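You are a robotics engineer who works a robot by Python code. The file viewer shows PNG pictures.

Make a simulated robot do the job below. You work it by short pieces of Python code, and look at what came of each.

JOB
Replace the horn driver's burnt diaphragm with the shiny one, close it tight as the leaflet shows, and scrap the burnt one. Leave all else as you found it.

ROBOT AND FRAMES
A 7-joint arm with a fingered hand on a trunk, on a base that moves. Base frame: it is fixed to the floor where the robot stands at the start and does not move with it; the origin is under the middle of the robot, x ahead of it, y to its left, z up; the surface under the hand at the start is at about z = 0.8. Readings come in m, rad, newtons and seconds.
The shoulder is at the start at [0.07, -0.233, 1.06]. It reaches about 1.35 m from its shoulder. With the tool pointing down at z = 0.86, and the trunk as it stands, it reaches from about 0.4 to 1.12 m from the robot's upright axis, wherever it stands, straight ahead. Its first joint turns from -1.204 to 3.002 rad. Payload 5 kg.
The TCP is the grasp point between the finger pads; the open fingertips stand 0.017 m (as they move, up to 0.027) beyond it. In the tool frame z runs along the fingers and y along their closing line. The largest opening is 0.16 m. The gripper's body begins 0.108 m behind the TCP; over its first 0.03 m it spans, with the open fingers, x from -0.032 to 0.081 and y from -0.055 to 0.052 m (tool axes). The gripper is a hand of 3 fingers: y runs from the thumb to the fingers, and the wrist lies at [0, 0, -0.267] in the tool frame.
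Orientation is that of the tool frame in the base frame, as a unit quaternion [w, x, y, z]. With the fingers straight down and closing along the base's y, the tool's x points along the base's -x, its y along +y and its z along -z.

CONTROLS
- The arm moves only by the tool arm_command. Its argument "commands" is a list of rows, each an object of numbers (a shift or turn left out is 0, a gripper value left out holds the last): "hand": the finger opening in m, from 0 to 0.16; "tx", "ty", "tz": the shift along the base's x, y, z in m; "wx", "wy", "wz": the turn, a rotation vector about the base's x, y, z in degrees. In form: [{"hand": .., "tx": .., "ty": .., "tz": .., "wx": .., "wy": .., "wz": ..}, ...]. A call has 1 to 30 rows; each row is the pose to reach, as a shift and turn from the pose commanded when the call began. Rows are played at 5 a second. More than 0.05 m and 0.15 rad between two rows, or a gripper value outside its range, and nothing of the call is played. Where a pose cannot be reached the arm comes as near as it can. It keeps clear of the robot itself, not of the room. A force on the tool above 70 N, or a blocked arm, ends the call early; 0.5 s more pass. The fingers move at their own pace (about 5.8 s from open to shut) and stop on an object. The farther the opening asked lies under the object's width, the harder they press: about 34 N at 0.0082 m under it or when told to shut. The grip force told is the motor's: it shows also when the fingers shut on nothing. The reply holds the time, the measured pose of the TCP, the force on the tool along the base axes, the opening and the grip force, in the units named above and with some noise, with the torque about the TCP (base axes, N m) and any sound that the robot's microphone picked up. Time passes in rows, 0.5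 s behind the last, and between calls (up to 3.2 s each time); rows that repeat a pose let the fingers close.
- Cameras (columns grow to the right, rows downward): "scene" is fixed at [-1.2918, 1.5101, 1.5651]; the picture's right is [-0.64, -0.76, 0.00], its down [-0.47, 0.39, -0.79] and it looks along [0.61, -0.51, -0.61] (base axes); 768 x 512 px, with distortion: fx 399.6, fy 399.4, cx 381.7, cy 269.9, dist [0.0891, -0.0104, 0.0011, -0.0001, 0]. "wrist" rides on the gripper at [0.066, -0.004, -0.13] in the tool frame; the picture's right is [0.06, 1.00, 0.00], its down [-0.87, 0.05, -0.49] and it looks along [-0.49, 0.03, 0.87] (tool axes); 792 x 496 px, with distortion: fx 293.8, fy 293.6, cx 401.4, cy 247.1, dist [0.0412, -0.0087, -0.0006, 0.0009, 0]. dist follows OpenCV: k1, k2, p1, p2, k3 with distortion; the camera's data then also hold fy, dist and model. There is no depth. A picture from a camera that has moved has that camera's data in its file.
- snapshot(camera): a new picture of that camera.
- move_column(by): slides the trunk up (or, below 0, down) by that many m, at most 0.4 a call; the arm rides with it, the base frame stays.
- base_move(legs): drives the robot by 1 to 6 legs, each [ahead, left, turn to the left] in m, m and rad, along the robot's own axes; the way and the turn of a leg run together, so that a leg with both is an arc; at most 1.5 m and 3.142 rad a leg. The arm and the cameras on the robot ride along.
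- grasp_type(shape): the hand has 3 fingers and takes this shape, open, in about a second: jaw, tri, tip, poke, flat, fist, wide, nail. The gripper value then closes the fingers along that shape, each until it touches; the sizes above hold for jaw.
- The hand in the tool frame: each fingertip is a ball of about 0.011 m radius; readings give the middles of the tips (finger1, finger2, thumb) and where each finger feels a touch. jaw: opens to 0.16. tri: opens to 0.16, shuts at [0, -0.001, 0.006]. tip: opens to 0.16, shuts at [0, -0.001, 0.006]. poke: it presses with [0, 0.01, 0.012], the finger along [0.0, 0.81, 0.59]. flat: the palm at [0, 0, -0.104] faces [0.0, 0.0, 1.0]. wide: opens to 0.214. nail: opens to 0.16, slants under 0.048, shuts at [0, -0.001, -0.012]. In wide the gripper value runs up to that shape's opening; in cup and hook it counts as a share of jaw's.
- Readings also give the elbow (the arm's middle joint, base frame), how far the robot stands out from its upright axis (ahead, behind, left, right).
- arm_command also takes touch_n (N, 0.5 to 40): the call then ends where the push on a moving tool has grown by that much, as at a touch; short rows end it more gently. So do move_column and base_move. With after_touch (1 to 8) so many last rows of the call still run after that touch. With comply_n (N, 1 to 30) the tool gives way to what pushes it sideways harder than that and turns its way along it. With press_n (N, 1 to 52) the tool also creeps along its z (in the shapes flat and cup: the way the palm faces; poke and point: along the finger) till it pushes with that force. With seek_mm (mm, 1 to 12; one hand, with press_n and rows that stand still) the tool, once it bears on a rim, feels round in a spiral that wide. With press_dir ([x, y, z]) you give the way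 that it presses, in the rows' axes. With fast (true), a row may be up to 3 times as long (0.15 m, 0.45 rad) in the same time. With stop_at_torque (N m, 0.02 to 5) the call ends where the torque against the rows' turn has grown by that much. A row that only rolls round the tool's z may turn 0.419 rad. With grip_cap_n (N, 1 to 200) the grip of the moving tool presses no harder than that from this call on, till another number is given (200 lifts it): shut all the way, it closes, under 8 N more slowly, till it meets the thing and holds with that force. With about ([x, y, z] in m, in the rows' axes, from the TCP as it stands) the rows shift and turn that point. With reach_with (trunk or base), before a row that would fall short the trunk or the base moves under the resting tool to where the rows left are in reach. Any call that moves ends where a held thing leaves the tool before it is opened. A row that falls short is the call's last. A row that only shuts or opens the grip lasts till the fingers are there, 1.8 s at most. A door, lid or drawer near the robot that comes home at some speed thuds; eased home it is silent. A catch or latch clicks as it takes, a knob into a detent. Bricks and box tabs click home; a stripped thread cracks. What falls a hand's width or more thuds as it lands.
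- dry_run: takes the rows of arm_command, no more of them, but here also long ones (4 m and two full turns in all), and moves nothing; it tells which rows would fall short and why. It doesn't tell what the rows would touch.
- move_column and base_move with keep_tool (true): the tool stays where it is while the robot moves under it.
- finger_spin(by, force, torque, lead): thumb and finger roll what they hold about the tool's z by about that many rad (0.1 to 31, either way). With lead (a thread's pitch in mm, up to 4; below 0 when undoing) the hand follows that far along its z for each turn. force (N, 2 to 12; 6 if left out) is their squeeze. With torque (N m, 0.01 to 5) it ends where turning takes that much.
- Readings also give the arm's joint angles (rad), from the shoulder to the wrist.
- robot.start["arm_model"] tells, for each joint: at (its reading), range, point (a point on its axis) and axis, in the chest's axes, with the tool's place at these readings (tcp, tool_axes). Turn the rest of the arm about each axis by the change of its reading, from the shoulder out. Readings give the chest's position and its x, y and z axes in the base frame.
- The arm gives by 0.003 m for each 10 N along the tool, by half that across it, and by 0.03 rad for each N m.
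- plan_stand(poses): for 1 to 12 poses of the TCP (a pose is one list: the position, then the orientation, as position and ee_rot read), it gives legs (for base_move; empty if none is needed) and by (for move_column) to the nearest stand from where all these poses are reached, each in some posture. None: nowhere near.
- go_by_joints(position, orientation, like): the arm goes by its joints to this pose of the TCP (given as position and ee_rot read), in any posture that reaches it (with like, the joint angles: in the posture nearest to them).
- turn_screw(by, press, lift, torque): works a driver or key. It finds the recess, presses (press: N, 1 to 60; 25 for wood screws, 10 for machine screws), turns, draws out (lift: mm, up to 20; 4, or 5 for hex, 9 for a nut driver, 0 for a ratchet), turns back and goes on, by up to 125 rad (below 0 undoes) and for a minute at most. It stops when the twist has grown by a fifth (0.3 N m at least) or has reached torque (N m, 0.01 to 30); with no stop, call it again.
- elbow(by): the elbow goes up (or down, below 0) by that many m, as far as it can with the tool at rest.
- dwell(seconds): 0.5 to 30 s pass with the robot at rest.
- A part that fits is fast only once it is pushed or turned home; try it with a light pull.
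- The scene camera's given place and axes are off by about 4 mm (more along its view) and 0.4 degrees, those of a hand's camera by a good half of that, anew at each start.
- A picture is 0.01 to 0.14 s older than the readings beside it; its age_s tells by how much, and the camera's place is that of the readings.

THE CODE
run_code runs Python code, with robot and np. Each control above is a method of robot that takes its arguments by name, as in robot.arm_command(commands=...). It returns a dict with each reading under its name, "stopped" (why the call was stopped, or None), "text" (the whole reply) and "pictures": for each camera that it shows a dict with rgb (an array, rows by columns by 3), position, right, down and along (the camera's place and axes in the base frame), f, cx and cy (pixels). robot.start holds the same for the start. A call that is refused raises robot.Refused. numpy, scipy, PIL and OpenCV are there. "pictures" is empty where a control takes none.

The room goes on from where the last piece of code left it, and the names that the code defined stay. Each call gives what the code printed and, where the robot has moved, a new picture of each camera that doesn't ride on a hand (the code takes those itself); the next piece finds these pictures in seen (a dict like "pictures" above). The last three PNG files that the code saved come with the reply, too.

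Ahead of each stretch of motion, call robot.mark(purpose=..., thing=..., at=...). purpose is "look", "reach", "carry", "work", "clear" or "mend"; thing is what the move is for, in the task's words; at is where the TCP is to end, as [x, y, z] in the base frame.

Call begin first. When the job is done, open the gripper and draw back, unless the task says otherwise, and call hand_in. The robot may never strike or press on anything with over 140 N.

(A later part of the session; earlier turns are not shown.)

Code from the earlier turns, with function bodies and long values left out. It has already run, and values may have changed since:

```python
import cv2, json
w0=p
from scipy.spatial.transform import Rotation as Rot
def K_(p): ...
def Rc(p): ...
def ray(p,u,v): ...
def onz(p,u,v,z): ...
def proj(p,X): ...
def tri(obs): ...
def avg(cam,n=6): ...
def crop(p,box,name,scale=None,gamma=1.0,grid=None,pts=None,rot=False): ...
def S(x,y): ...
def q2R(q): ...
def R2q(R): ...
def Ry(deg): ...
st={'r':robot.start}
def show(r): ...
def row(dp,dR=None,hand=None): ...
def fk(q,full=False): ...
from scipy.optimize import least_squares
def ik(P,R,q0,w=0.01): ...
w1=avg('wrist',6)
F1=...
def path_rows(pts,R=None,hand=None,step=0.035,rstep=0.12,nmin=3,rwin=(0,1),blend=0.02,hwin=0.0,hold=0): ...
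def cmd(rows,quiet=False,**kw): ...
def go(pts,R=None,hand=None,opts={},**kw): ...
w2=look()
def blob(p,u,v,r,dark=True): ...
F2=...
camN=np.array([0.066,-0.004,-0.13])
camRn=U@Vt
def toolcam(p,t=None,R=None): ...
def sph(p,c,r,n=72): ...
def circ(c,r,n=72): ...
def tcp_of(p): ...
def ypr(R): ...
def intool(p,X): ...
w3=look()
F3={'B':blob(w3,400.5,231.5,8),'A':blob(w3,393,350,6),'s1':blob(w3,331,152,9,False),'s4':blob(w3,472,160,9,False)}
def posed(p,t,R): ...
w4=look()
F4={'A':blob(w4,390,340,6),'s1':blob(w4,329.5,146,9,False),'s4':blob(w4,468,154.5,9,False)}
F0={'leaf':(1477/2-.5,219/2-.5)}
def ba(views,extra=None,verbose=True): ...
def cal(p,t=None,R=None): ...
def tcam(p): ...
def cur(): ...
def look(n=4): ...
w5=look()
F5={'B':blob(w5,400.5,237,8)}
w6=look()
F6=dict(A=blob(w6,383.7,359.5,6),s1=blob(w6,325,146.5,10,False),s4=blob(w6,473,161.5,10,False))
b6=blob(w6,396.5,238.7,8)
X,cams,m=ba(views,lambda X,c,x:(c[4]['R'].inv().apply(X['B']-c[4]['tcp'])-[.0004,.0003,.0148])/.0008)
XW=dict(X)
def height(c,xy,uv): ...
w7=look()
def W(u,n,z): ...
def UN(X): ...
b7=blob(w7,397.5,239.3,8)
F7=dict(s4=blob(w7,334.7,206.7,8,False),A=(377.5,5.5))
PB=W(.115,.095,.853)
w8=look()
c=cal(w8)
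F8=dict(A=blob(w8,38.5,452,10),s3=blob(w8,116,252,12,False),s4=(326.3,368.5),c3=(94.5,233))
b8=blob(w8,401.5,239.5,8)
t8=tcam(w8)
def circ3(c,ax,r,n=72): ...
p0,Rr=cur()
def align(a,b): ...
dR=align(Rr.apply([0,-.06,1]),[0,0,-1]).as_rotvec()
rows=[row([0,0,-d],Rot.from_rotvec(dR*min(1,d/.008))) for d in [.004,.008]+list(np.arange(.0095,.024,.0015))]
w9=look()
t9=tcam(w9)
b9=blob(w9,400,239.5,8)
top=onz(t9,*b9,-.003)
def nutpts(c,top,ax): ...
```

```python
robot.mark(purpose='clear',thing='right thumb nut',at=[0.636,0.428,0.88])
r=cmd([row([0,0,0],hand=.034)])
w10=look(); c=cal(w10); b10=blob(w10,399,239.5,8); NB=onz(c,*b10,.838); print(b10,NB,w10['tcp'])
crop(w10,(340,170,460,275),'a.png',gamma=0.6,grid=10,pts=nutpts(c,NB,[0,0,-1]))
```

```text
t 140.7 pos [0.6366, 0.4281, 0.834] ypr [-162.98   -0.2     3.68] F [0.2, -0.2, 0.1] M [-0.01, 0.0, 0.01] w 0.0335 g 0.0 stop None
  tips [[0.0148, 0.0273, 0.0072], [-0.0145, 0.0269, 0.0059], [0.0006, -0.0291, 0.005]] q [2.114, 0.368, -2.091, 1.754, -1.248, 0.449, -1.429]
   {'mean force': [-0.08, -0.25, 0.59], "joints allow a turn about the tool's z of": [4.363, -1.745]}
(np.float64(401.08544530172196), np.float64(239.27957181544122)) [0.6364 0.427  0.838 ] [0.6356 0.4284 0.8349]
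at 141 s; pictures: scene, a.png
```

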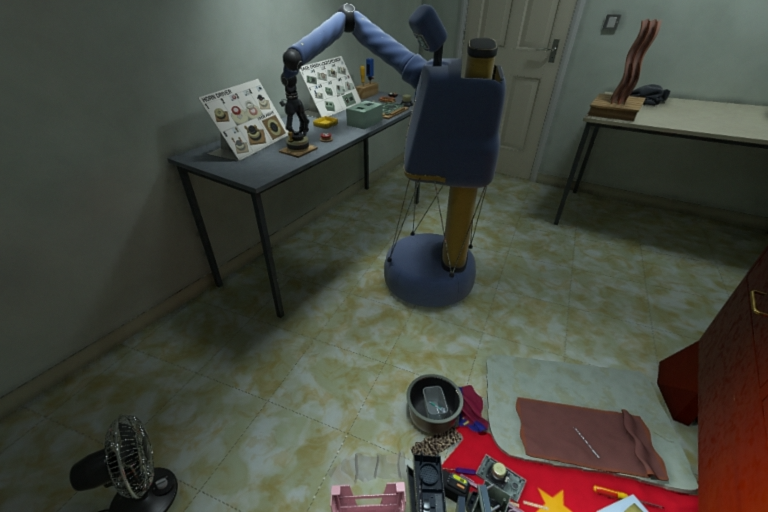

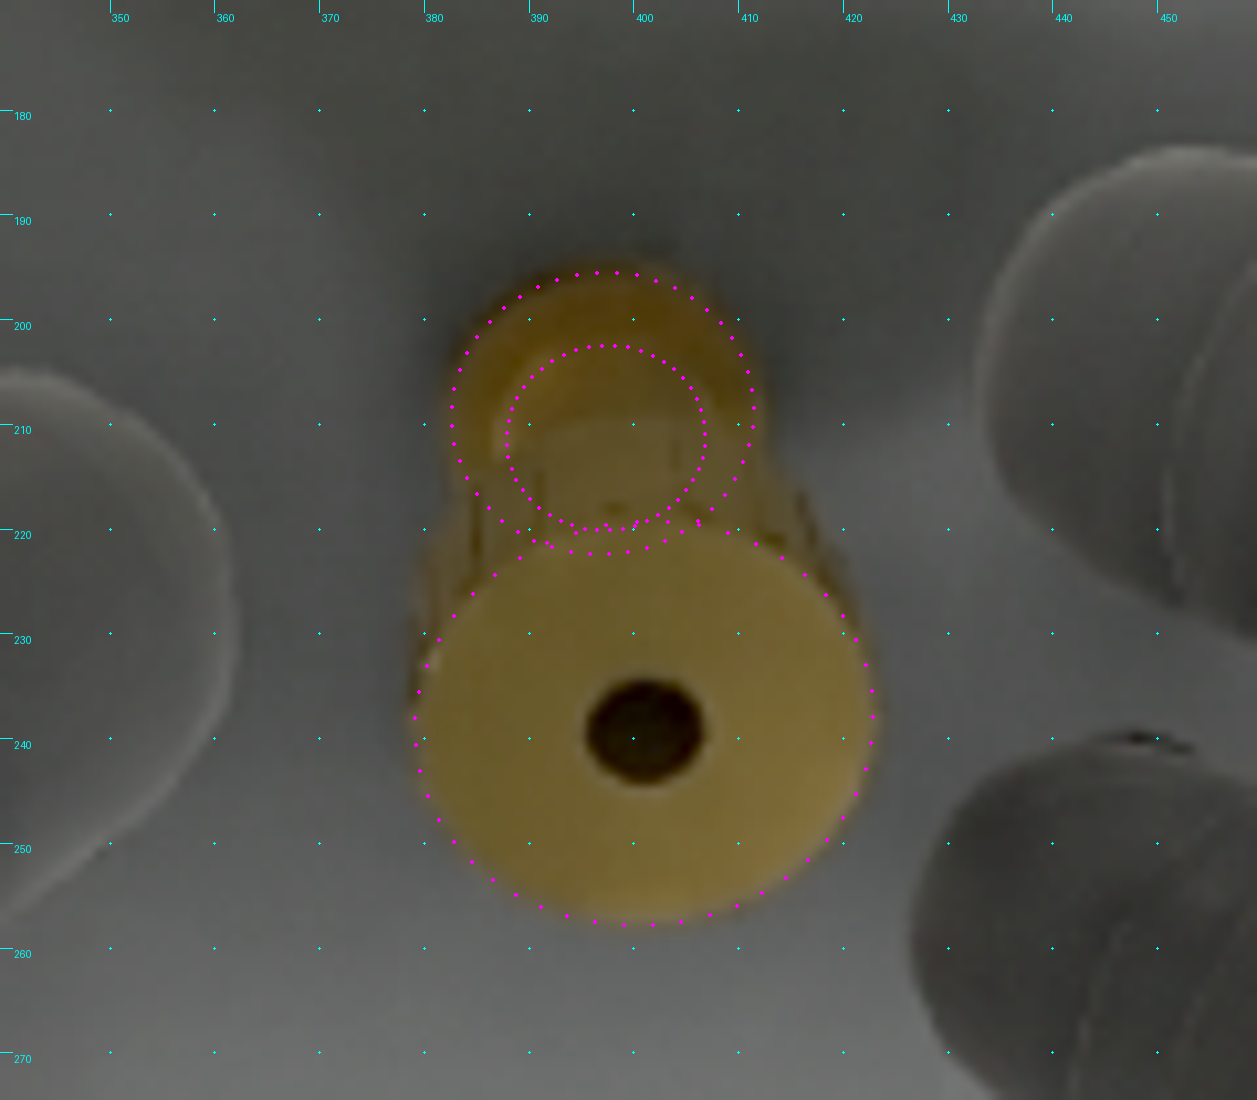

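```python
F1['s3']=blob(w1,*F1['s3'],7,False)
F7['A']=(377.7,5.5)
views=[(w0,F0),(w1,F1),(w2,F2),(w3,F3),(w4,F4),(w5,F5),(w6,F6),(w7,{'s4':F7['s4'],'K':(390,133.5)}),(w8,F8)]
ex=lambda X,c,x:(c[4]['R'].inv().apply(X['B']-c[4]['tcp'])-[.0004,.0003,.0148])/.0008
X,cams,m=ba(views,ex); print(np.linalg.norm(X['A']-X['B']))
mount=m.copy();XW=dict(X)
GA=XW['A']-[0,0,.0025]
robot.mark(purpose='reach',thing='left thumb nut',at=list(map(float,GA)))
p0,Rr=cur()
r=go([[p0[0],p0[1],.95],[GA[0],GA[1],.95],GA+[0,0,.008]],Ry(107),rwin=(.12,.88),blend=0.04,step=0.035,rstep=0.13)
w11=look(); c=cal(w11); print(w11['tcp'],ypr(w11['R']))
crop(w11,(200,0,600,320),'a.png',gamma=0.7,grid=10,pts=nutpts(c,XW['A'],[0,0,-1]))
```

```text
cost 16.789883271027982 mount [-0.0001  0.002   0.0019  0.0002  0.0016  0.001 ] [0.0007 0.0006 0.0012 0.0022 0.0022 0.0029]
leaf [0.7444 0.4231 0.8072] [0.0014 0.0013 0.0023]
B [0.5234 0.4688 0.9059] [0.0004 0.0004 0.0008]
A [0.4978 0.5528 0.9051] [0.0005 0.0006 0.0011]
K [0.5102 0.5119 0.8942] [0.0006 0.0006 0.0019]
s1 [0.5801 0.4657 0.8182] [0.0004 0.0005 0.0017]
s3 [0.5451 0.5863 0.8178] [0.0006 0.0007 0.0013]
c1 [0.5936 0.4583 0.8127] [0.0005 0.0005 0.0022]
c3 [0.5507 0.5999 0.8124] [0.0007 0.0008 0.0014]
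s4 [0.4779 0.4354 0.8145] [0.0006 0.0005 0.0013]
[0.7998 0.0389 1.0616] [-0.01 -0.01 -0.1 ]
[0.5854 0.5441 1.062 ] [40.19 -0.03 -0.16]
[0.5231 0.4654 0.9712] [107.23  -0.09  -0.23]
[0.5259 0.4683 0.9142] [106.82   0.08   0.1 ]
[0.5235 0.4694 0.9204] [106.95  -0.31   0.27]
[0.5237 0.4703 0.9025] [106.97  -0.25   0.3 ]
[0.5228 0.47   0.9034] [109.14  -0.42   0.2 ]
[0.5233 0.4688 0.9089] [-80.57  -0.21  -0.32]
[0.6346 0.4292 0.8531] [-162.99   -0.06   -0.21]
0.08781285051283942
t 145.9 pos [0.4982, 0.5536, 0.9109] ypr [106.99   0.23   0.12] F [0.7, -0.4, -0.1] M [0.04, -0.01, -0.01] w 0.0335 g 0.1 stop None
  tips [[0.016, 0.0274, 0.0078], [-0.0155, 0.0282, 0.0052], [0.0006, -0.0291, 0.005]] q [2.164, 0.145, -1.963, 1.653, -1.229, 0.559, 0.319]
   {"joints allow a turn about the tool's z of": [2.618, -3.665]}
[0.4981 0.5538 0.9116] [107.01   0.19   0.02]
at 146 s; pictures: scene, a.png
```

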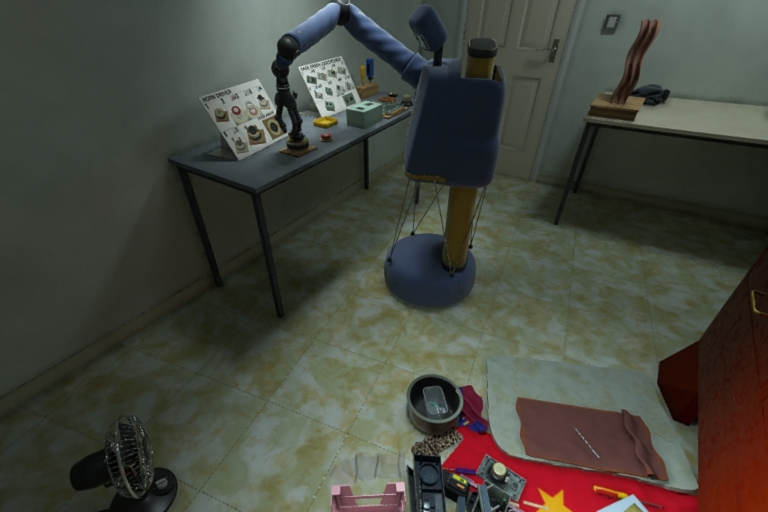

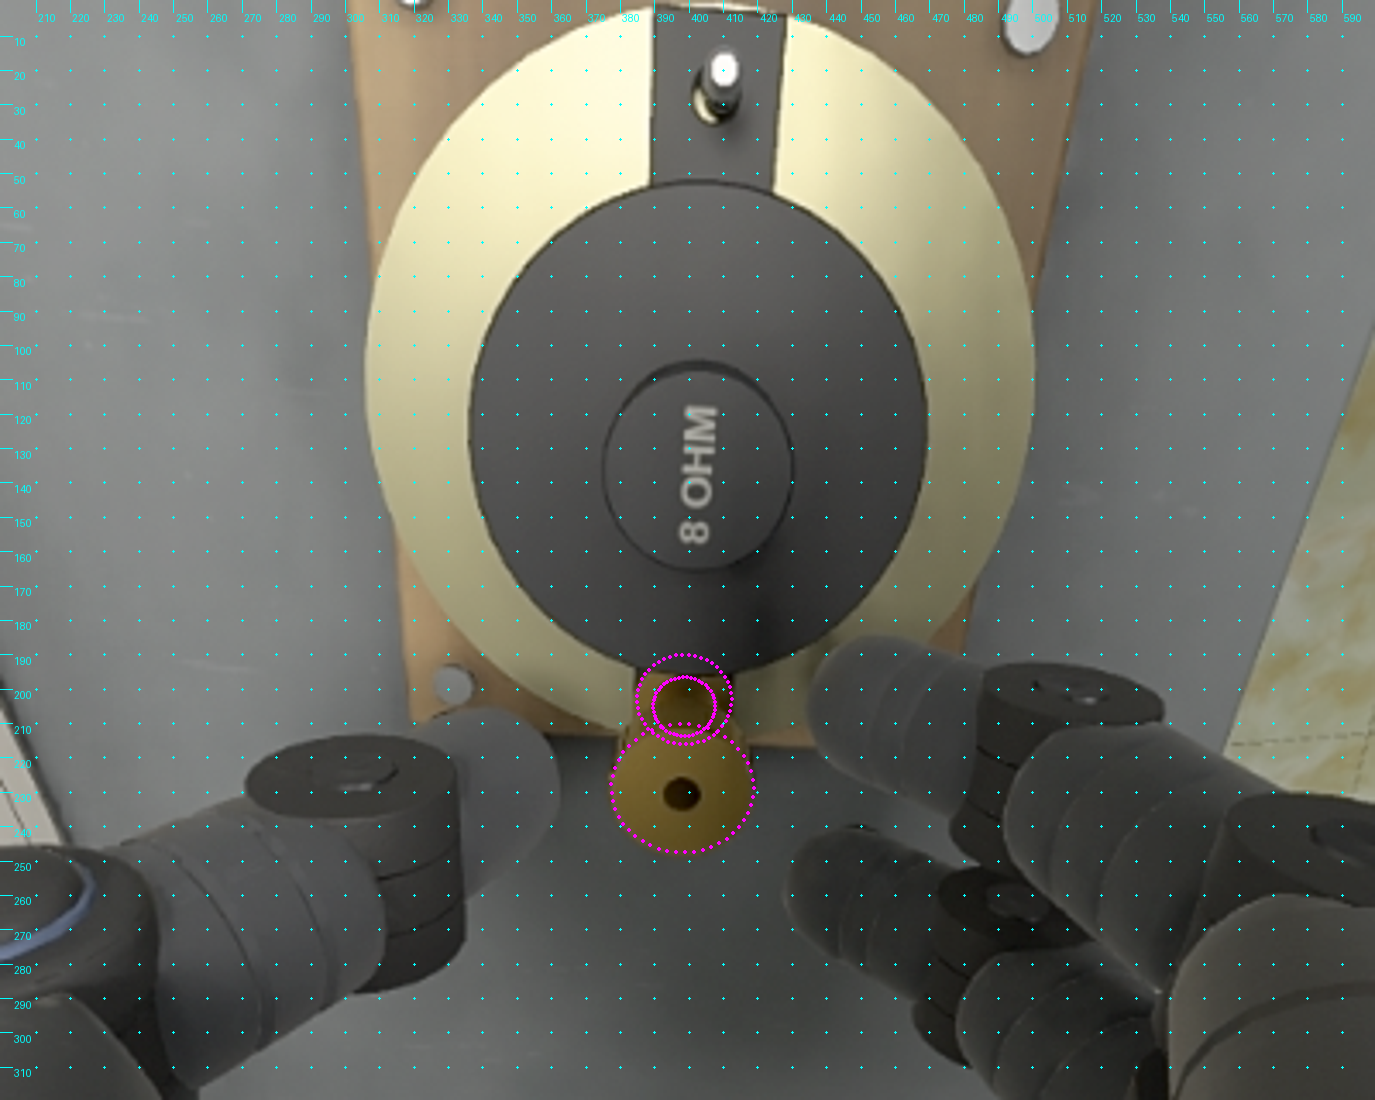

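```python
F11=dict(A=blob(w11,398,230.5,8),s3=blob(w11,331.5,199,8,False),K=(402.5,137.5))
a=onz(tcam(w11),*F11['A'],.006); print(a)
d=w11['R'].apply([a[0]-.0002,a[1]-.0004,.0085])
r=cmd([row(d*s,hand=.024) for s in (.5,1)],grip_cap_n=200)
robot.mark(purpose='work',thing='left thumb nut',at=[0.498,0.553,0.909])
r=robot.finger_spin(by=-31,lead=-0.9,force=10); st['r']=r; print(r['text'])
w12=look(); print(w12['tcp'],ypr(w12['R']))
crop(w12,(0,0,792,496),'a.png',scale=2,gamma=0.7,grid=50)
```

```text
[0.0004 0.0006 0.006 ]
t 146.7 pos [0.5003, 0.5534, 0.9018] ypr [106.83   0.25  -0.04] F [6.6, 1.8, -0.9] M [-0.02, 0.01, -0.01] w 0.0219 g 0.1 stop None
  tips [[0.0152, 0.0122, 0.0033], [-0.0149, 0.016, 0.0035], [0.0, -0.0177, 0.0018]] q [2.154, 0.147, -1.967, 1.656, -1.225, 0.545, 0.325]
   {'touch': [[0.0065, 0.0082, 0.0029], [-0.0095, 0.0097, 0.0026], [-0.0005, -0.008, 0.0025]], "joints allow a turn about the tool's z of": [2.618, -3.665]}
t: 214.6
position: [0.4997, 0.553, 0.9104]
ee_rot: [0.001, 0.528, 0.849, -0.001]
force: [-0.2, -0.5, 0.0]
mean force: [-0.05, 0.39, -0.14]
moment: [0.0, 0.01, 0.02]
width: 0.043
grip_force: 0.1
shape: tip
fingertips: [[0.0151, 0.0319, 0.0062], [-0.0152, 0.0319, 0.0064], [0.0006, -0.033, 0.0042]]
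joint angles: [2.389, 0.024, -2.3, 1.707, -0.778, 0.721, -2.801]
elbow: [0.5055, 0.1352, 1.456]
trunk travel left (down, up): [-0.451, 0.489]
robot x, y, heading: [-0.0003, -0.0019, 0.697]
stands out: [0.821, 0.28, 0.28, 0.321]
chest position: [0.0044, 0.0016, 1.0604]
chest axes: [[0.7645, 0.6446, -0.0044], [-0.6446, 0.7645, 0.0014], [0.0043, 0.0018, 1.0]]
fingers rolled: -6.458
strokes: 8
[0.4995 0.5526 0.9107] [-63.72  -0.23  -0.04]
at 215 s; pictures: scene, a.png
```

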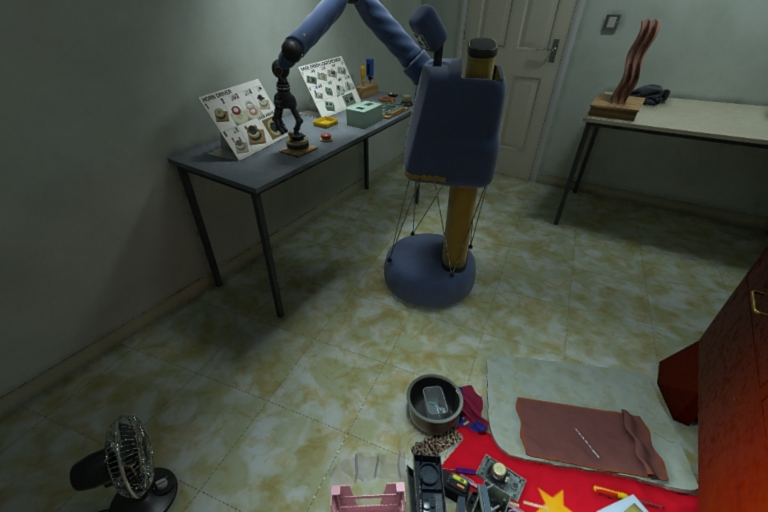

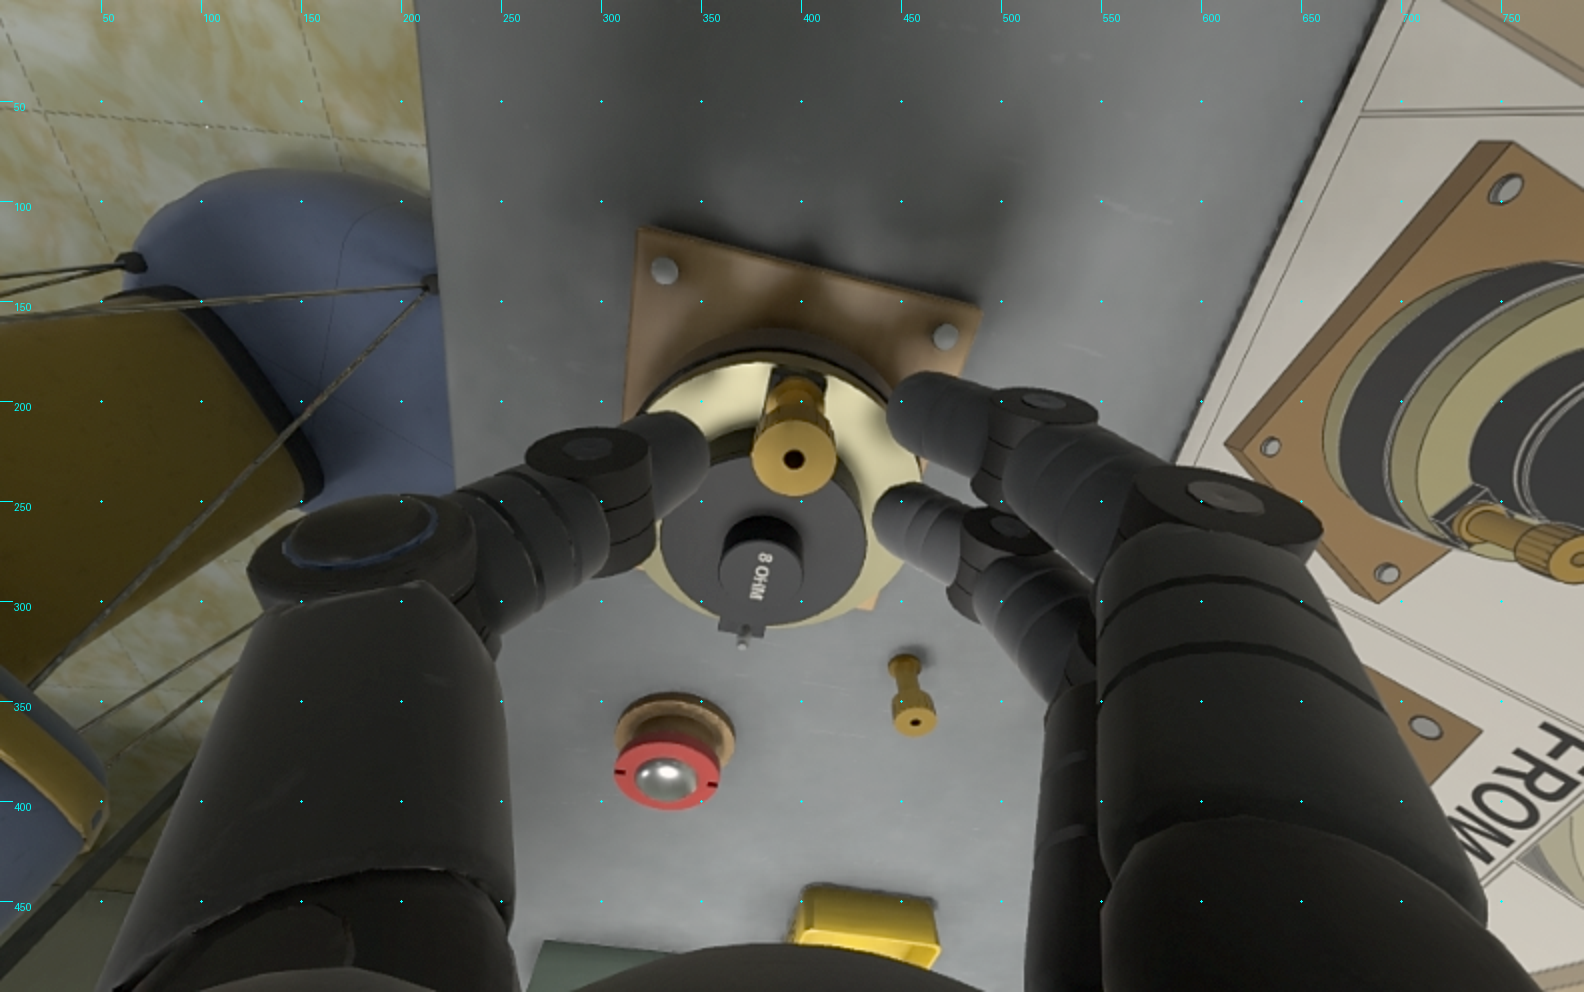

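```python
F12=dict(s2=blob(w12,332,135.5,10,False),s3=blob(w12,472.5,168,9,False),c2=(319.3,115),c3=(490.5,153),K=(380.5,287.5))
b12=blob(w12,396.5,229,8)
views+= [(w11,F11),(w12,F12)]
X,cams,m=ba(views,ex); print(np.linalg.norm(X['A']-X['B']))
print(height(cams[-1],X['A'],b12),height(cams[-2],X['A'],F11['A']))
crop(w12,(300,100,500,340),'a.png',gamma=0.7,grid=10,pts=nutpts(cams[-1],X['A'],[0,0,-1]))
```

```text
cost 55.00836895018107 mount [0.0002 0.0022 0.0014 0.0018 0.0005 0.0025] [0.0005 0.0005 0.0011 0.0018 0.0018 0.0026]
leaf [0.7453 0.4234 0.8065] [0.0013 0.0012 0.0022]
B [0.5235 0.4692 0.9059] [0.0004 0.0004 0.0008]
A [0.4981 0.5531 0.9057] [0.0004 0.0004 0.0011]
K [0.5107 0.5117 0.8967] [0.0004 0.0004 0.0013]
s1 [0.5805 0.4661 0.8178] [0.0004 0.0004 0.0015]
s2 [0.4428 0.5552 0.8206] [0.0006 0.0005 0.0017]
s3 [0.546  0.5856 0.8193] [0.0004 0.0005 0.0012]
c1 [0.5941 0.4587 0.8121] [0.0005 0.0005 0.002 ]
c2 [0.4279 0.5633 0.8111] [0.0007 0.0006 0.0018]
c3 [0.5495 0.6022 0.8105] [0.0005 0.0005 0.0012]
s4 [0.4782 0.4356 0.8155] [0.0005 0.0004 0.0012]
[0.7999 0.0389 1.0616] [-0.02 -0.01 -0.1 ]
[0.5853 0.5445 1.0616] [40.28 -0.08 -0.1 ]
[0.523  0.4655 0.9713] [107.24  -0.08  -0.23]
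[0.5259 0.4684 0.9143] [106.82   0.07   0.11]
[0.5235 0.4696 0.9205] [106.95  -0.31   0.28]
[0.5238 0.4704 0.9026] [106.97  -0.26   0.31]
[0.5228 0.4701 0.9035] [109.14  -0.43   0.21]
[0.5237 0.4685 0.9087] [-80.59  -0.17  -0.3 ]
[0.6347 0.4288 0.853 ] [-163.05   -0.07   -0.17]
[0.4985 0.5534 0.912 ] [106.98   0.17  -0.16]
[0.4986 0.5526 0.9105] [-63.68  -0.3   -0.13]
0.08767437355199294
(np.float64(0.9040241142896993), array([-0.0748, -0.0027])) (np.float64(0.9057457225400483), array([0.1047, 0.0029]))
at 215 s; pictures: a.png
```

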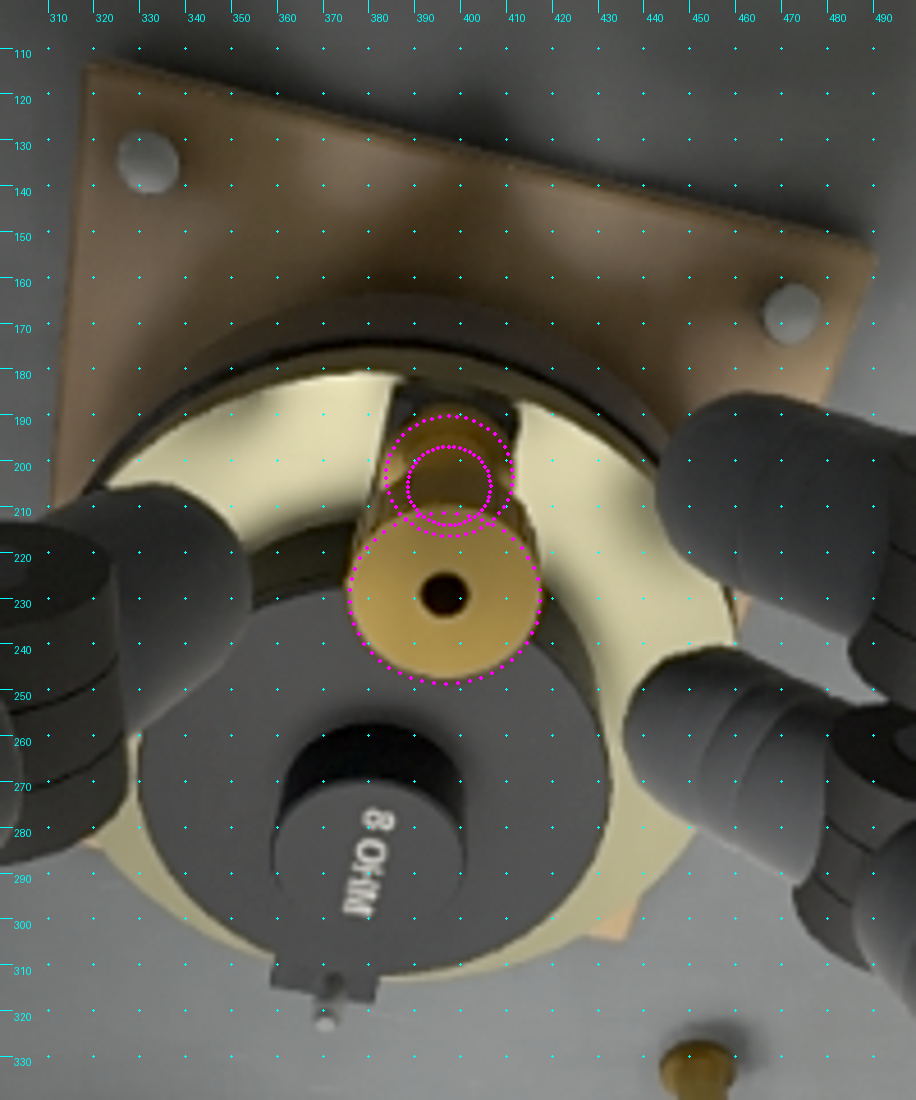

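```python
print({k:v for k,v in r.items() if k not in('text','pictures')})
from scipy.ndimage import map_coordinates, gaussian_filter
def samp(p,uv):
    if 'fl' not in p: p['fl']=np.sqrt(p['rgb'].astype(float)/255)*255
    uv=np.asarray(uv); sh=uv.shape[:-1]; uv=uv.reshape(-1,2)
    return np.stack([map_coordinates(p['fl'][...,k],[uv[:,1],uv[:,0]],order=1,mode='nearest') for k in range(3)],-1).reshape(*sh,3)
def fmask(p,grow=0.0015):
    t=tcam(p); M=np.zeros((496,792),np.uint8)
    for tip,base in zip(p['tips'],[(.016,.045,-.1),(-.016,.045,-.1),(0,-.045,-.1)]):
        tip=np.array(tip); s=np.sign(base[1]); k=np.clip((0.09-abs(tip[1]))/0.07,0,1)
        j1=tip+[0,s*.017*k,-.022]; j2=j1+[0,s*(.02*k-.008),-.028]
        for a,b,ra,rb in [(tip,j1,.0105,.0135),(j1,j2,.0135,.016),(j2,np.array(base),.016,.017)]:
            for f in np.linspace(0,1,8):
                cv2.fillPoly(M,[np.clip(sph(t,a+(b-a)*f,ra+(rb-ra)*f+grow,24),-2000,3000).astype(np.int32)],1)
    return M.astype(bool)
def edges(p,c,P,N,rng=2.5,thr=6,mask=None):
    # P 3D points, N outward 3D normals (in plane) -> indices, pixel positions, pixel normals
    uv=proj(c,P); T=np.cross([0,0,1.],N); t2=proj(c,P+1e-4*T)-uv; t2/=np.linalg.norm(t2,axis=1)[:,None]; n2=np.c_[t2[:,1],-t2[:,0]]
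    n2*=np.sign(((proj(c,P+1e-4*N)-uv)*n2).sum(1))[:,None]
    s=np.arange(-rng-.75,rng+.76,.25)
    pr=np.mean([samp(p,uv[:,None]+s[None,:,None]*n2[:,None]+k*t2[:,None]) for k in (-1,0,1)],0)
    g=np.linalg.norm(pr[:,6:]-pr[:,:-6],axis=2)/1.5; ss=s[3:-3]; j=g.argmax(1); gm=g.max(1)
    w=np.clip(g-0.6*gm[:,None],0,None)*(abs(ss[None]-ss[j][:,None])<1.3); e=(w*ss).sum(1)/(w.sum(1)+1e-9)
    ok=(gm>thr)&(j>1)&(j<len(ss)-2)&(uv[:,0]>4)&(uv[:,0]<787)&(uv[:,1]>4)&(uv[:,1]<470)
    if mask is not None: ok&=~mask[np.clip(uv[:,1].round().astype(int),0,495),np.clip(uv[:,0].round().astype(int),0,791)]
    return np.where(ok)[0],(uv+e[:,None]*n2)[ok],n2[ok]
def cN(c,r,n=60):
    P=circ(c,r,n); return P,(P-np.array(c))/r
def occl(o,P,cyl):
    # cyl: list of (x,y,r,z0,z1)
    hid=np.zeros(len(P),bool)
    for x,y,r_,z0,z1 in cyl:
        for z in np.linspace(z0,z1,6):
            f=(z-P[:,2])/(o[2]-P[:,2]); Q=P+f[:,None]*(o-P)
            hid|=(z>P[:,2]+5e-4)&(np.hypot(Q[:,0]-x,Q[:,1]-y)<r_)
    return hid
G=dict(x=.5108,y=.5111,yaw=np.radians(16.9),h=.044,zb=.8115,bu=.075,bn=.0635,zp=.854,rp=.053,cx=0.,cy=0.,zc=.881,rc=.033,zk=.897,rk=.013,zn=.9057,rn=.0105)
def frame(G):
    n=np.array([np.cos(G['yaw']),np.sin(G['yaw']),0]); u=np.array([n[1],-n[0],0]); return np.array([G['x'],G['y'],0]),u,n
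Z=np.array([0,0,1.])
def model(G):
    d,u,n=frame(G); M={}; s=np.linspace(-.95,.95,24)[:,None]
    M['board']=(np.vstack([d+Z*G['zb']+sg*a*la+s*b*lb for a,la,b,lb in[(u,G['bu'],n,G['bn']),(n,G['bn'],u,G['bu'])] for sg in(1,-1)]),np.vstack([np.tile(sg*a,(24,1)) for a in(u,n) for sg in(1,-1)]))
    M['plate']=cN(d+Z*G['zp'],G['rp'],90)
    cc=d+[G['cx'],G['cy'],0]
    M['cover']=cN(cc+Z*G['zc'],G['rc']); M['knob']=cN(cc+Z*G['zk'],G['rk'],30)
    M['A']=cN(d-u*G['h']+Z*G['zn'],G['rn'],30); M['B']=cN(d+u*G['h']+Z*G['zn'],G['rn'],30)
    return M
w1['tips']=[[0.0149, 0.09, 0.0061], [-0.0156, 0.0897, 0.0065], [0.0, -0.0923, 0.0042]]
M=model(G)
for nm,i,box in [('a',-1,(290,100,510,340)),('b',-2,(280,0,530,260))]:
    p=views[i][0]; q=dict(p); mk=fmask(p); q['rgb']=p['rgb'].copy(); q['rgb'][mk,2]=np.clip(q['rgb'][mk,2].astype(int)+40,0,255)
    crop(q,box,nm+'.png',gamma=.7,grid=10,pts=np.vstack([proj(cams[i],M[k][0]) for k in M]))
```

```text
{'stopped': None, 't': 214.6, 'position': [0.4997, 0.553, 0.9104], 'ee_rot': [0.001, 0.528, 0.849, -0.001], 'force': [-0.2, -0.5, 0.0], 'mean force': [-0.05, 0.39, -0.14], 'moment': [0.0, 0.01, 0.02], 'width': 0.043, 'grip_force': 0.1, 'shape': 'tip', 'fingertips': [[0.0151, 0.0319, 0.0062], [-0.0152, 0.0319, 0.0064], [0.0006, -0.033, 0.0042]], 'joint angles': [2.389, 0.024, -2.3, 1.707, -0.778, 0.721, -2.801], 'elbow': [0.5055, 0.1352, 1.456], 'trunk travel left (down, up)': [-0.451, 0.489], 'robot x, y, heading': [-0.0003, -0.0019, 0.697], 'stands out': [0.821, 0.28, 0.28, 0.321], 'chest position': [0.0044, 0.0016, 1.0604], 'chest axes': [[0.7645, 0.6446, -0.0044], [-0.6446, 0.7645, 0.0014], [0.0043, 0.0018, 1.0]], 'fingers rolled': -6.458, 'strokes': 8}
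at 215 s; pictures: a.png, b.png
```

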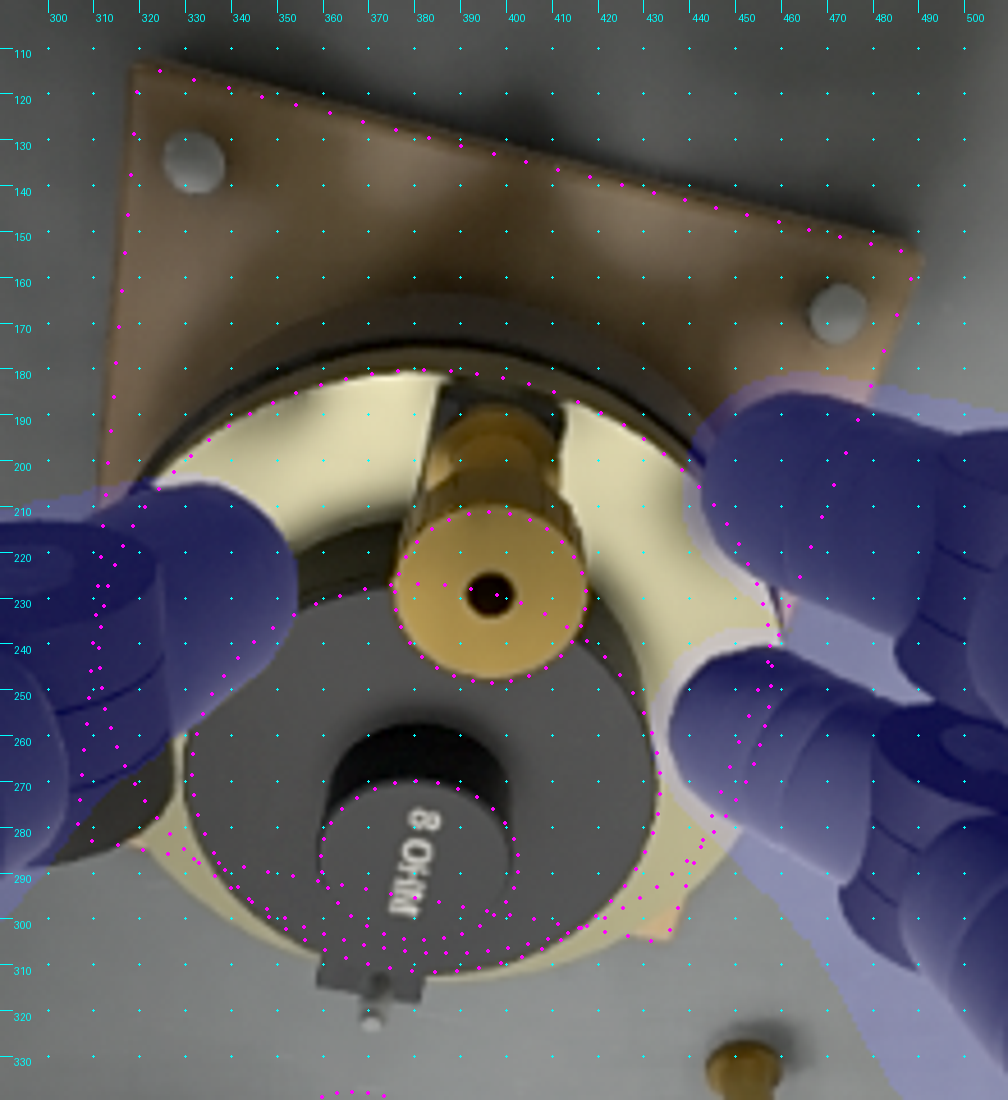

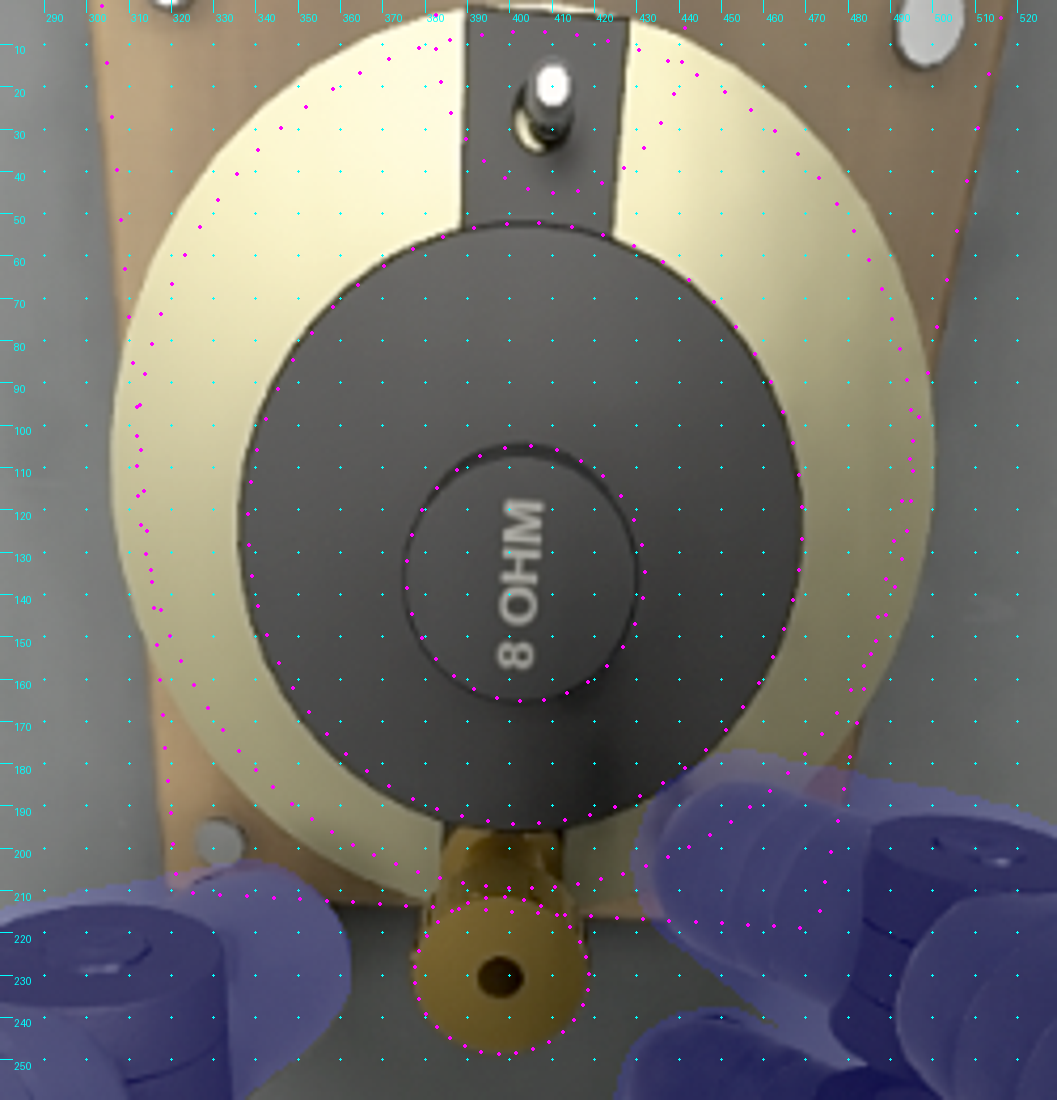

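```python
G.update(zp=.8575,rp=.055,bn=.065,rc=.0335,rk=.0128)
def mkcam(p,t,R,m):
    q={k:p[k] for k in('f','fy','cx','cy','dist')}; q['position']=t+R.apply(camN+m[:3]); q['right'],q['down'],q['along']=(R.as_matrix()@Rot.from_rotvec(m[3:]).as_matrix()@camRn).T; q['tcp']=t;q['R']=R; return q
def prior(p):
    t,R=tcp_of(p); return (t+np.array(p.get('rd',t)))/2,R
def detect(p,c,G,parts,rng,cyl=None,modelf=None,thr=6):
    M=(modelf or model)(G); d,u,n=frame(G)
    if 'mk' not in p: p['mk']=fmask(p)
    if cyl is None:
        cyl=[(d[0],d[1],G['rp']+.002,G['zb']+.001,G['zp']-.0002),(d[0],d[1],G['rc']+.002,G['zp'],G['zc']-.0002)]+[(*(d+s*u*G['h'])[:2],.0135,G['zp'],G['zn']-.0002) for s in(1,-1)]
    out={}
    for k in parts:
        P,N=M[k]; o=c['position']; i,uv,n2=edges(p,c,P,N,rng,thr=thr,mask=p['mk'])
        side=((proj(c,P[i]-Z*.008)-proj(c,P[i]))*n2).sum(1) if len(i) else np.zeros(0)
        ok=~occl(o,P[i],cyl)&((side<0.3)|((side>3.5)&(k!='board')))
        if ok.sum(): out[k]=(i[ok],uv[ok],n2[ok])
    return out
def eres(c,M,det):
    return np.concatenate([((proj(c,M[k][0][i])-uv)*n2).sum(1) for k,(i,uv,n2) in det.items()]+[[]])
def rob(e,s=.4): return np.sign(e)*np.sqrt(np.log1p((e/s)**2))
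EV=[(w1,1,'AB'),(w2,2,'AB'),(w3,3,'AB'),(w4,4,'A'),(w5,5,'AB'),(w6,6,'A'),(w7,7,'A'),(w8,8,'A'),(w11,9,'A'),(w12,10,'')]
keys=list(G); ng=len(keys)
x=np.r_[[G[k] for k in keys],m,np.concatenate([np.r_[cams[i]['tcp']-prior(p)[0],(cams[i]['R']*prior(p)[1].inv()).as_rotvec()] for p,i,_ in EV])]
PR=[prior(p) for p,_,_ in EV]
def un(x):
    g=dict(zip(keys,x[:ng])); mm=x[ng:ng+6]; ds=x[ng+6:].reshape(-1,6)
    return g,mm,ds,[mkcam(p,PR[j][0]+ds[j,:3],Rot.from_rotvec(ds[j,3:])*PR[j][1],mm) for j,(p,_,_) in enumerate(EV)]
for rng in (3,2,1.5):
    g,mm,ds,cs=un(x); dets=[detect(p,cs[j],g,['board','plate','cover','knob']+list(nn),rng) for j,(p,_,nn) in enumerate(EV)]
    def f(x):
        g,mm,ds,cs=un(x); M=model(g); d,u,n=frame(g)
        return np.r_[np.concatenate([0.6*rob(eres(cs[j],M,dets[j])) for j in range(len(EV))]),mm[:3]/.002,mm[3:]/.004,ds[:,:3].ravel()/.0007,ds[:,3:].ravel()/.002,(cs[3]['R'].inv().apply(d+u*g['h']+Z*g['zn']-cs[3]['tcp'])-[.0004,.0003,.0148])/.0008]
    s=least_squares(f,x,x_scale=.001,max_nfev=15); x=s.x
g,mm,ds,cs=un(x); print({k:round(float(v),4) for k,v in g.items()},np.degrees(g['yaw']),mm); print(ds*1000)
print([ (len(eres(cs[j],model(g),dets[j])),round(float(np.median(abs(eres(cs[j],model(g),dets[j])))),2)) for j in range(len(EV))])
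d,u,n=frame(g)
print(height(cs[-1],d-u*g['h'],b12),height(cs[-2],d-u*g['h'],F11['A']),height(cs[5],d+u*g['h'],b6),height(cs[4],d+u*g['h'],F5['B']),height(cs[6],d+u*g['h'],b7))
M=model(g)
crop(w12,(290,100,510,340),'a.png',gamma=.7,grid=10,pts=np.vstack([proj(cs[-1],M[k][0]) for k in M]))
```

```text
{'x': 0.5106, 'y': 0.511, 'yaw': 0.2957, 'h': 0.0438, 'zb': 0.8137, 'bu': 0.0739, 'bn': 0.0642, 'zp': 0.8618, 'rp': 0.0539, 'cx': 0.0001, 'cy': 0.0004, 'zc': 0.8823, 'rc': 0.0334, 'zk': 0.8971, 'rk': 0.013, 'zn': 0.9059, 'rn': 0.0105} 16.941441170249746 [ 0.0006  0.0023  0.0009  0.0014 -0.0002  0.0013]
[[-0.1775  0.5435 -0.4885 -0.1278 -0.3608 -0.0722]
 [ 0.1042 -0.2052  0.4199 -0.8846  0.0895  0.7673]
 [ 0.3202  0.0288 -0.318  -0.8076  0.3163 -1.1076]
 [ 0.3008 -0.0174  0.2816  0.2518  0.2913 -0.2647]
 [ 0.3766  0.2121 -0.3256  0.6579  0.5755 -0.2597]
 [-0.5161  0.0285 -0.1193  0.2388 -0.4988 -0.1246]
 [ 0.2217 -0.6255  0.2517  0.571  -1.8397 -0.4236]
 [-0.0365 -0.2608  0.399   0.3299  0.402   0.418 ]
 [-0.0407 -0.1748 -0.2519  0.1078 -1.5719 -0.1738]
 [-0.5501  0.4724  0.1516 -1.1104  0.7626  0.7518]]
[(223, 0.15), (149, 0.15), (144, 0.15), (77, 0.12), (148, 0.16), (106, 0.2), (142, 0.16), (39, 0.11), (163, 0.15), (70, 0.16)]
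(np.float64(0.9033602200149174), array([-2.0764, -0.1004])) (np.float64(0.9059625071231329), array([-0.4051, -0.0121])) (np.float64(0.9073426360542594), array([-0.5613, -0.0154])) (np.float64(0.9058859648346985), array([-0.2519, -0.0027])) (np.float64(0.9145329292791401), array([-1.1652, -0.0446]))
at 215 s; pictures: a.png
```

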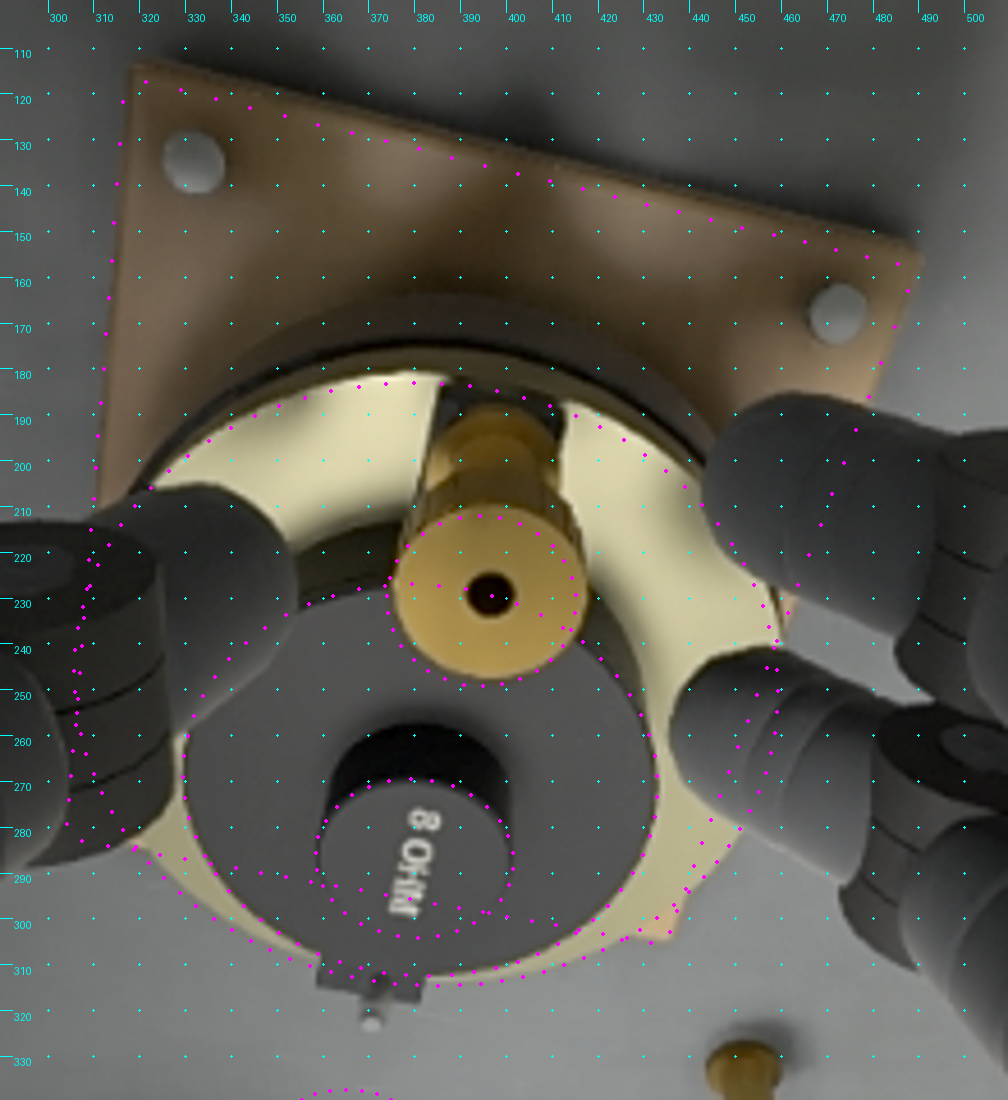

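```python
G=dict(g); mount=mm.copy()
def localize(p,parts=('board','plate'),cyl=None,verbose=True,modelf=None,rngs=(4,2.5,1.5)):
    t,R=prior(p); y=np.zeros(6); M=(modelf or model)(G)
    mk=lambda y: mkcam(p,t+y[:3],Rot.from_rotvec(y[3:])*R,mount)
    for rng in rngs:
        det=detect(p,mk(y),G,parts,rng,cyl,modelf,thr=4)
        y=least_squares(lambda y:np.r_[.6*rob(eres(mk(y),M,det),.4 if rng<2 else 1),y[:3]/.0008,y[3:]/.002],y,x_scale=.001).x
    e=eres(mk(y),M,det)
    if verbose: print('loc',len(e),np.round(np.median(abs(e)),2),np.round(y*1000,2),'tcp',mk(y)['tcp'],ypr(mk(y)['R']))
    return mk(y)
c=localize(w12)
x[-6:]=np.r_[c['tcp']-PR[-1][0],(c['R']*PR[-1][1].inv()).as_rotvec()]
for rng in (2,1.5):
    g,mm,ds,cs=un(x); dets=[detect(p,cs[j],g,['board','plate']+(['cover','knob'] if nn else [])+list(nn),rng,thr=4) for j,(p,_,nn) in enumerate(EV)]
    s=least_squares(f,x,x_scale=.001,max_nfev=25); x=s.x
g,mm,ds,cs=un(x); print({k:round(float(v),4) for k,v in g.items()},np.degrees(g['yaw']),mm); print(ds*1000)
G=dict(g); mount=mm.copy(); D,uD,nD=frame(G); c=cs[-1]
print(height(c,D-uD*G['h'],b12),height(cs[5],D+uD*G['h'],b6),height(cs[6],D+uD*G['h'],b7),c['tcp'],D-uD*G['h'])
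M=model(g)
crop(w12,(290,100,510,340),'a.png',gamma=.7,grid=10,pts=np.vstack([proj(cs[-1],M[k][0]) for k in M]))
```

```text
loc 39 0.12 [-0.84 -1.07  0.2  -0.27  0.87 -0.22] tcp [0.4987 0.5516 0.9109] [-63.7   -0.28  -0.09]
{'x': 0.5107, 'y': 0.5114, 'yaw': 0.294, 'h': 0.0439, 'zb': 0.8136, 'bu': 0.074, 'bn': 0.0643, 'zp': 0.8617, 'rp': 0.054, 'cx': 0.0001, 'cy': 0.0005, 'zc': 0.8821, 'rc': 0.0335, 'zk': 0.8968, 'rk': 0.0131, 'zn': 0.9058, 'rn': 0.0105} 16.847006065764475 [ 0.0004  0.0022  0.0008  0.0012 -0.0002  0.0031]
[[-0.2035  0.7167 -0.3206 -0.0201 -0.2057 -0.0821]
 [ 0.0692 -0.2609  0.5018 -0.6551  0.0685  0.8673]
 [ 0.2957 -0.0251 -0.3071 -0.5002  0.3695 -1.0608]
 [ 0.2178  0.116   0.2123  0.0144  0.1074 -0.1233]
 [ 0.3397  0.2    -0.3458  0.7454  0.5404 -0.0612]
 [-0.494  -0.1264 -0.0587  0.6323 -0.3585 -0.043 ]
 [ 0.316   0.005   0.2483  0.3708 -1.7726 -0.4112]
 [ 0.1163 -0.1528  0.2443  0.2615  0.2711  0.3177]
 [ 0.0103 -0.0325 -0.2525  0.2474 -1.7276 -0.149 ]
 [-0.6642 -0.4384  0.0783 -0.1634  0.8433 -0.1845]]
(np.float64(0.9060753861003296), array([-0.1562, -0.0053])) (np.float64(0.9071059846456905), array([-0.5242, -0.014 ])) (np.float64(0.914356519853885), array([-1.1247, -0.0424])) [0.4989 0.5522 0.9107] [0.498  0.5534 0.    ]
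at 215 s; pictures: a.png
```

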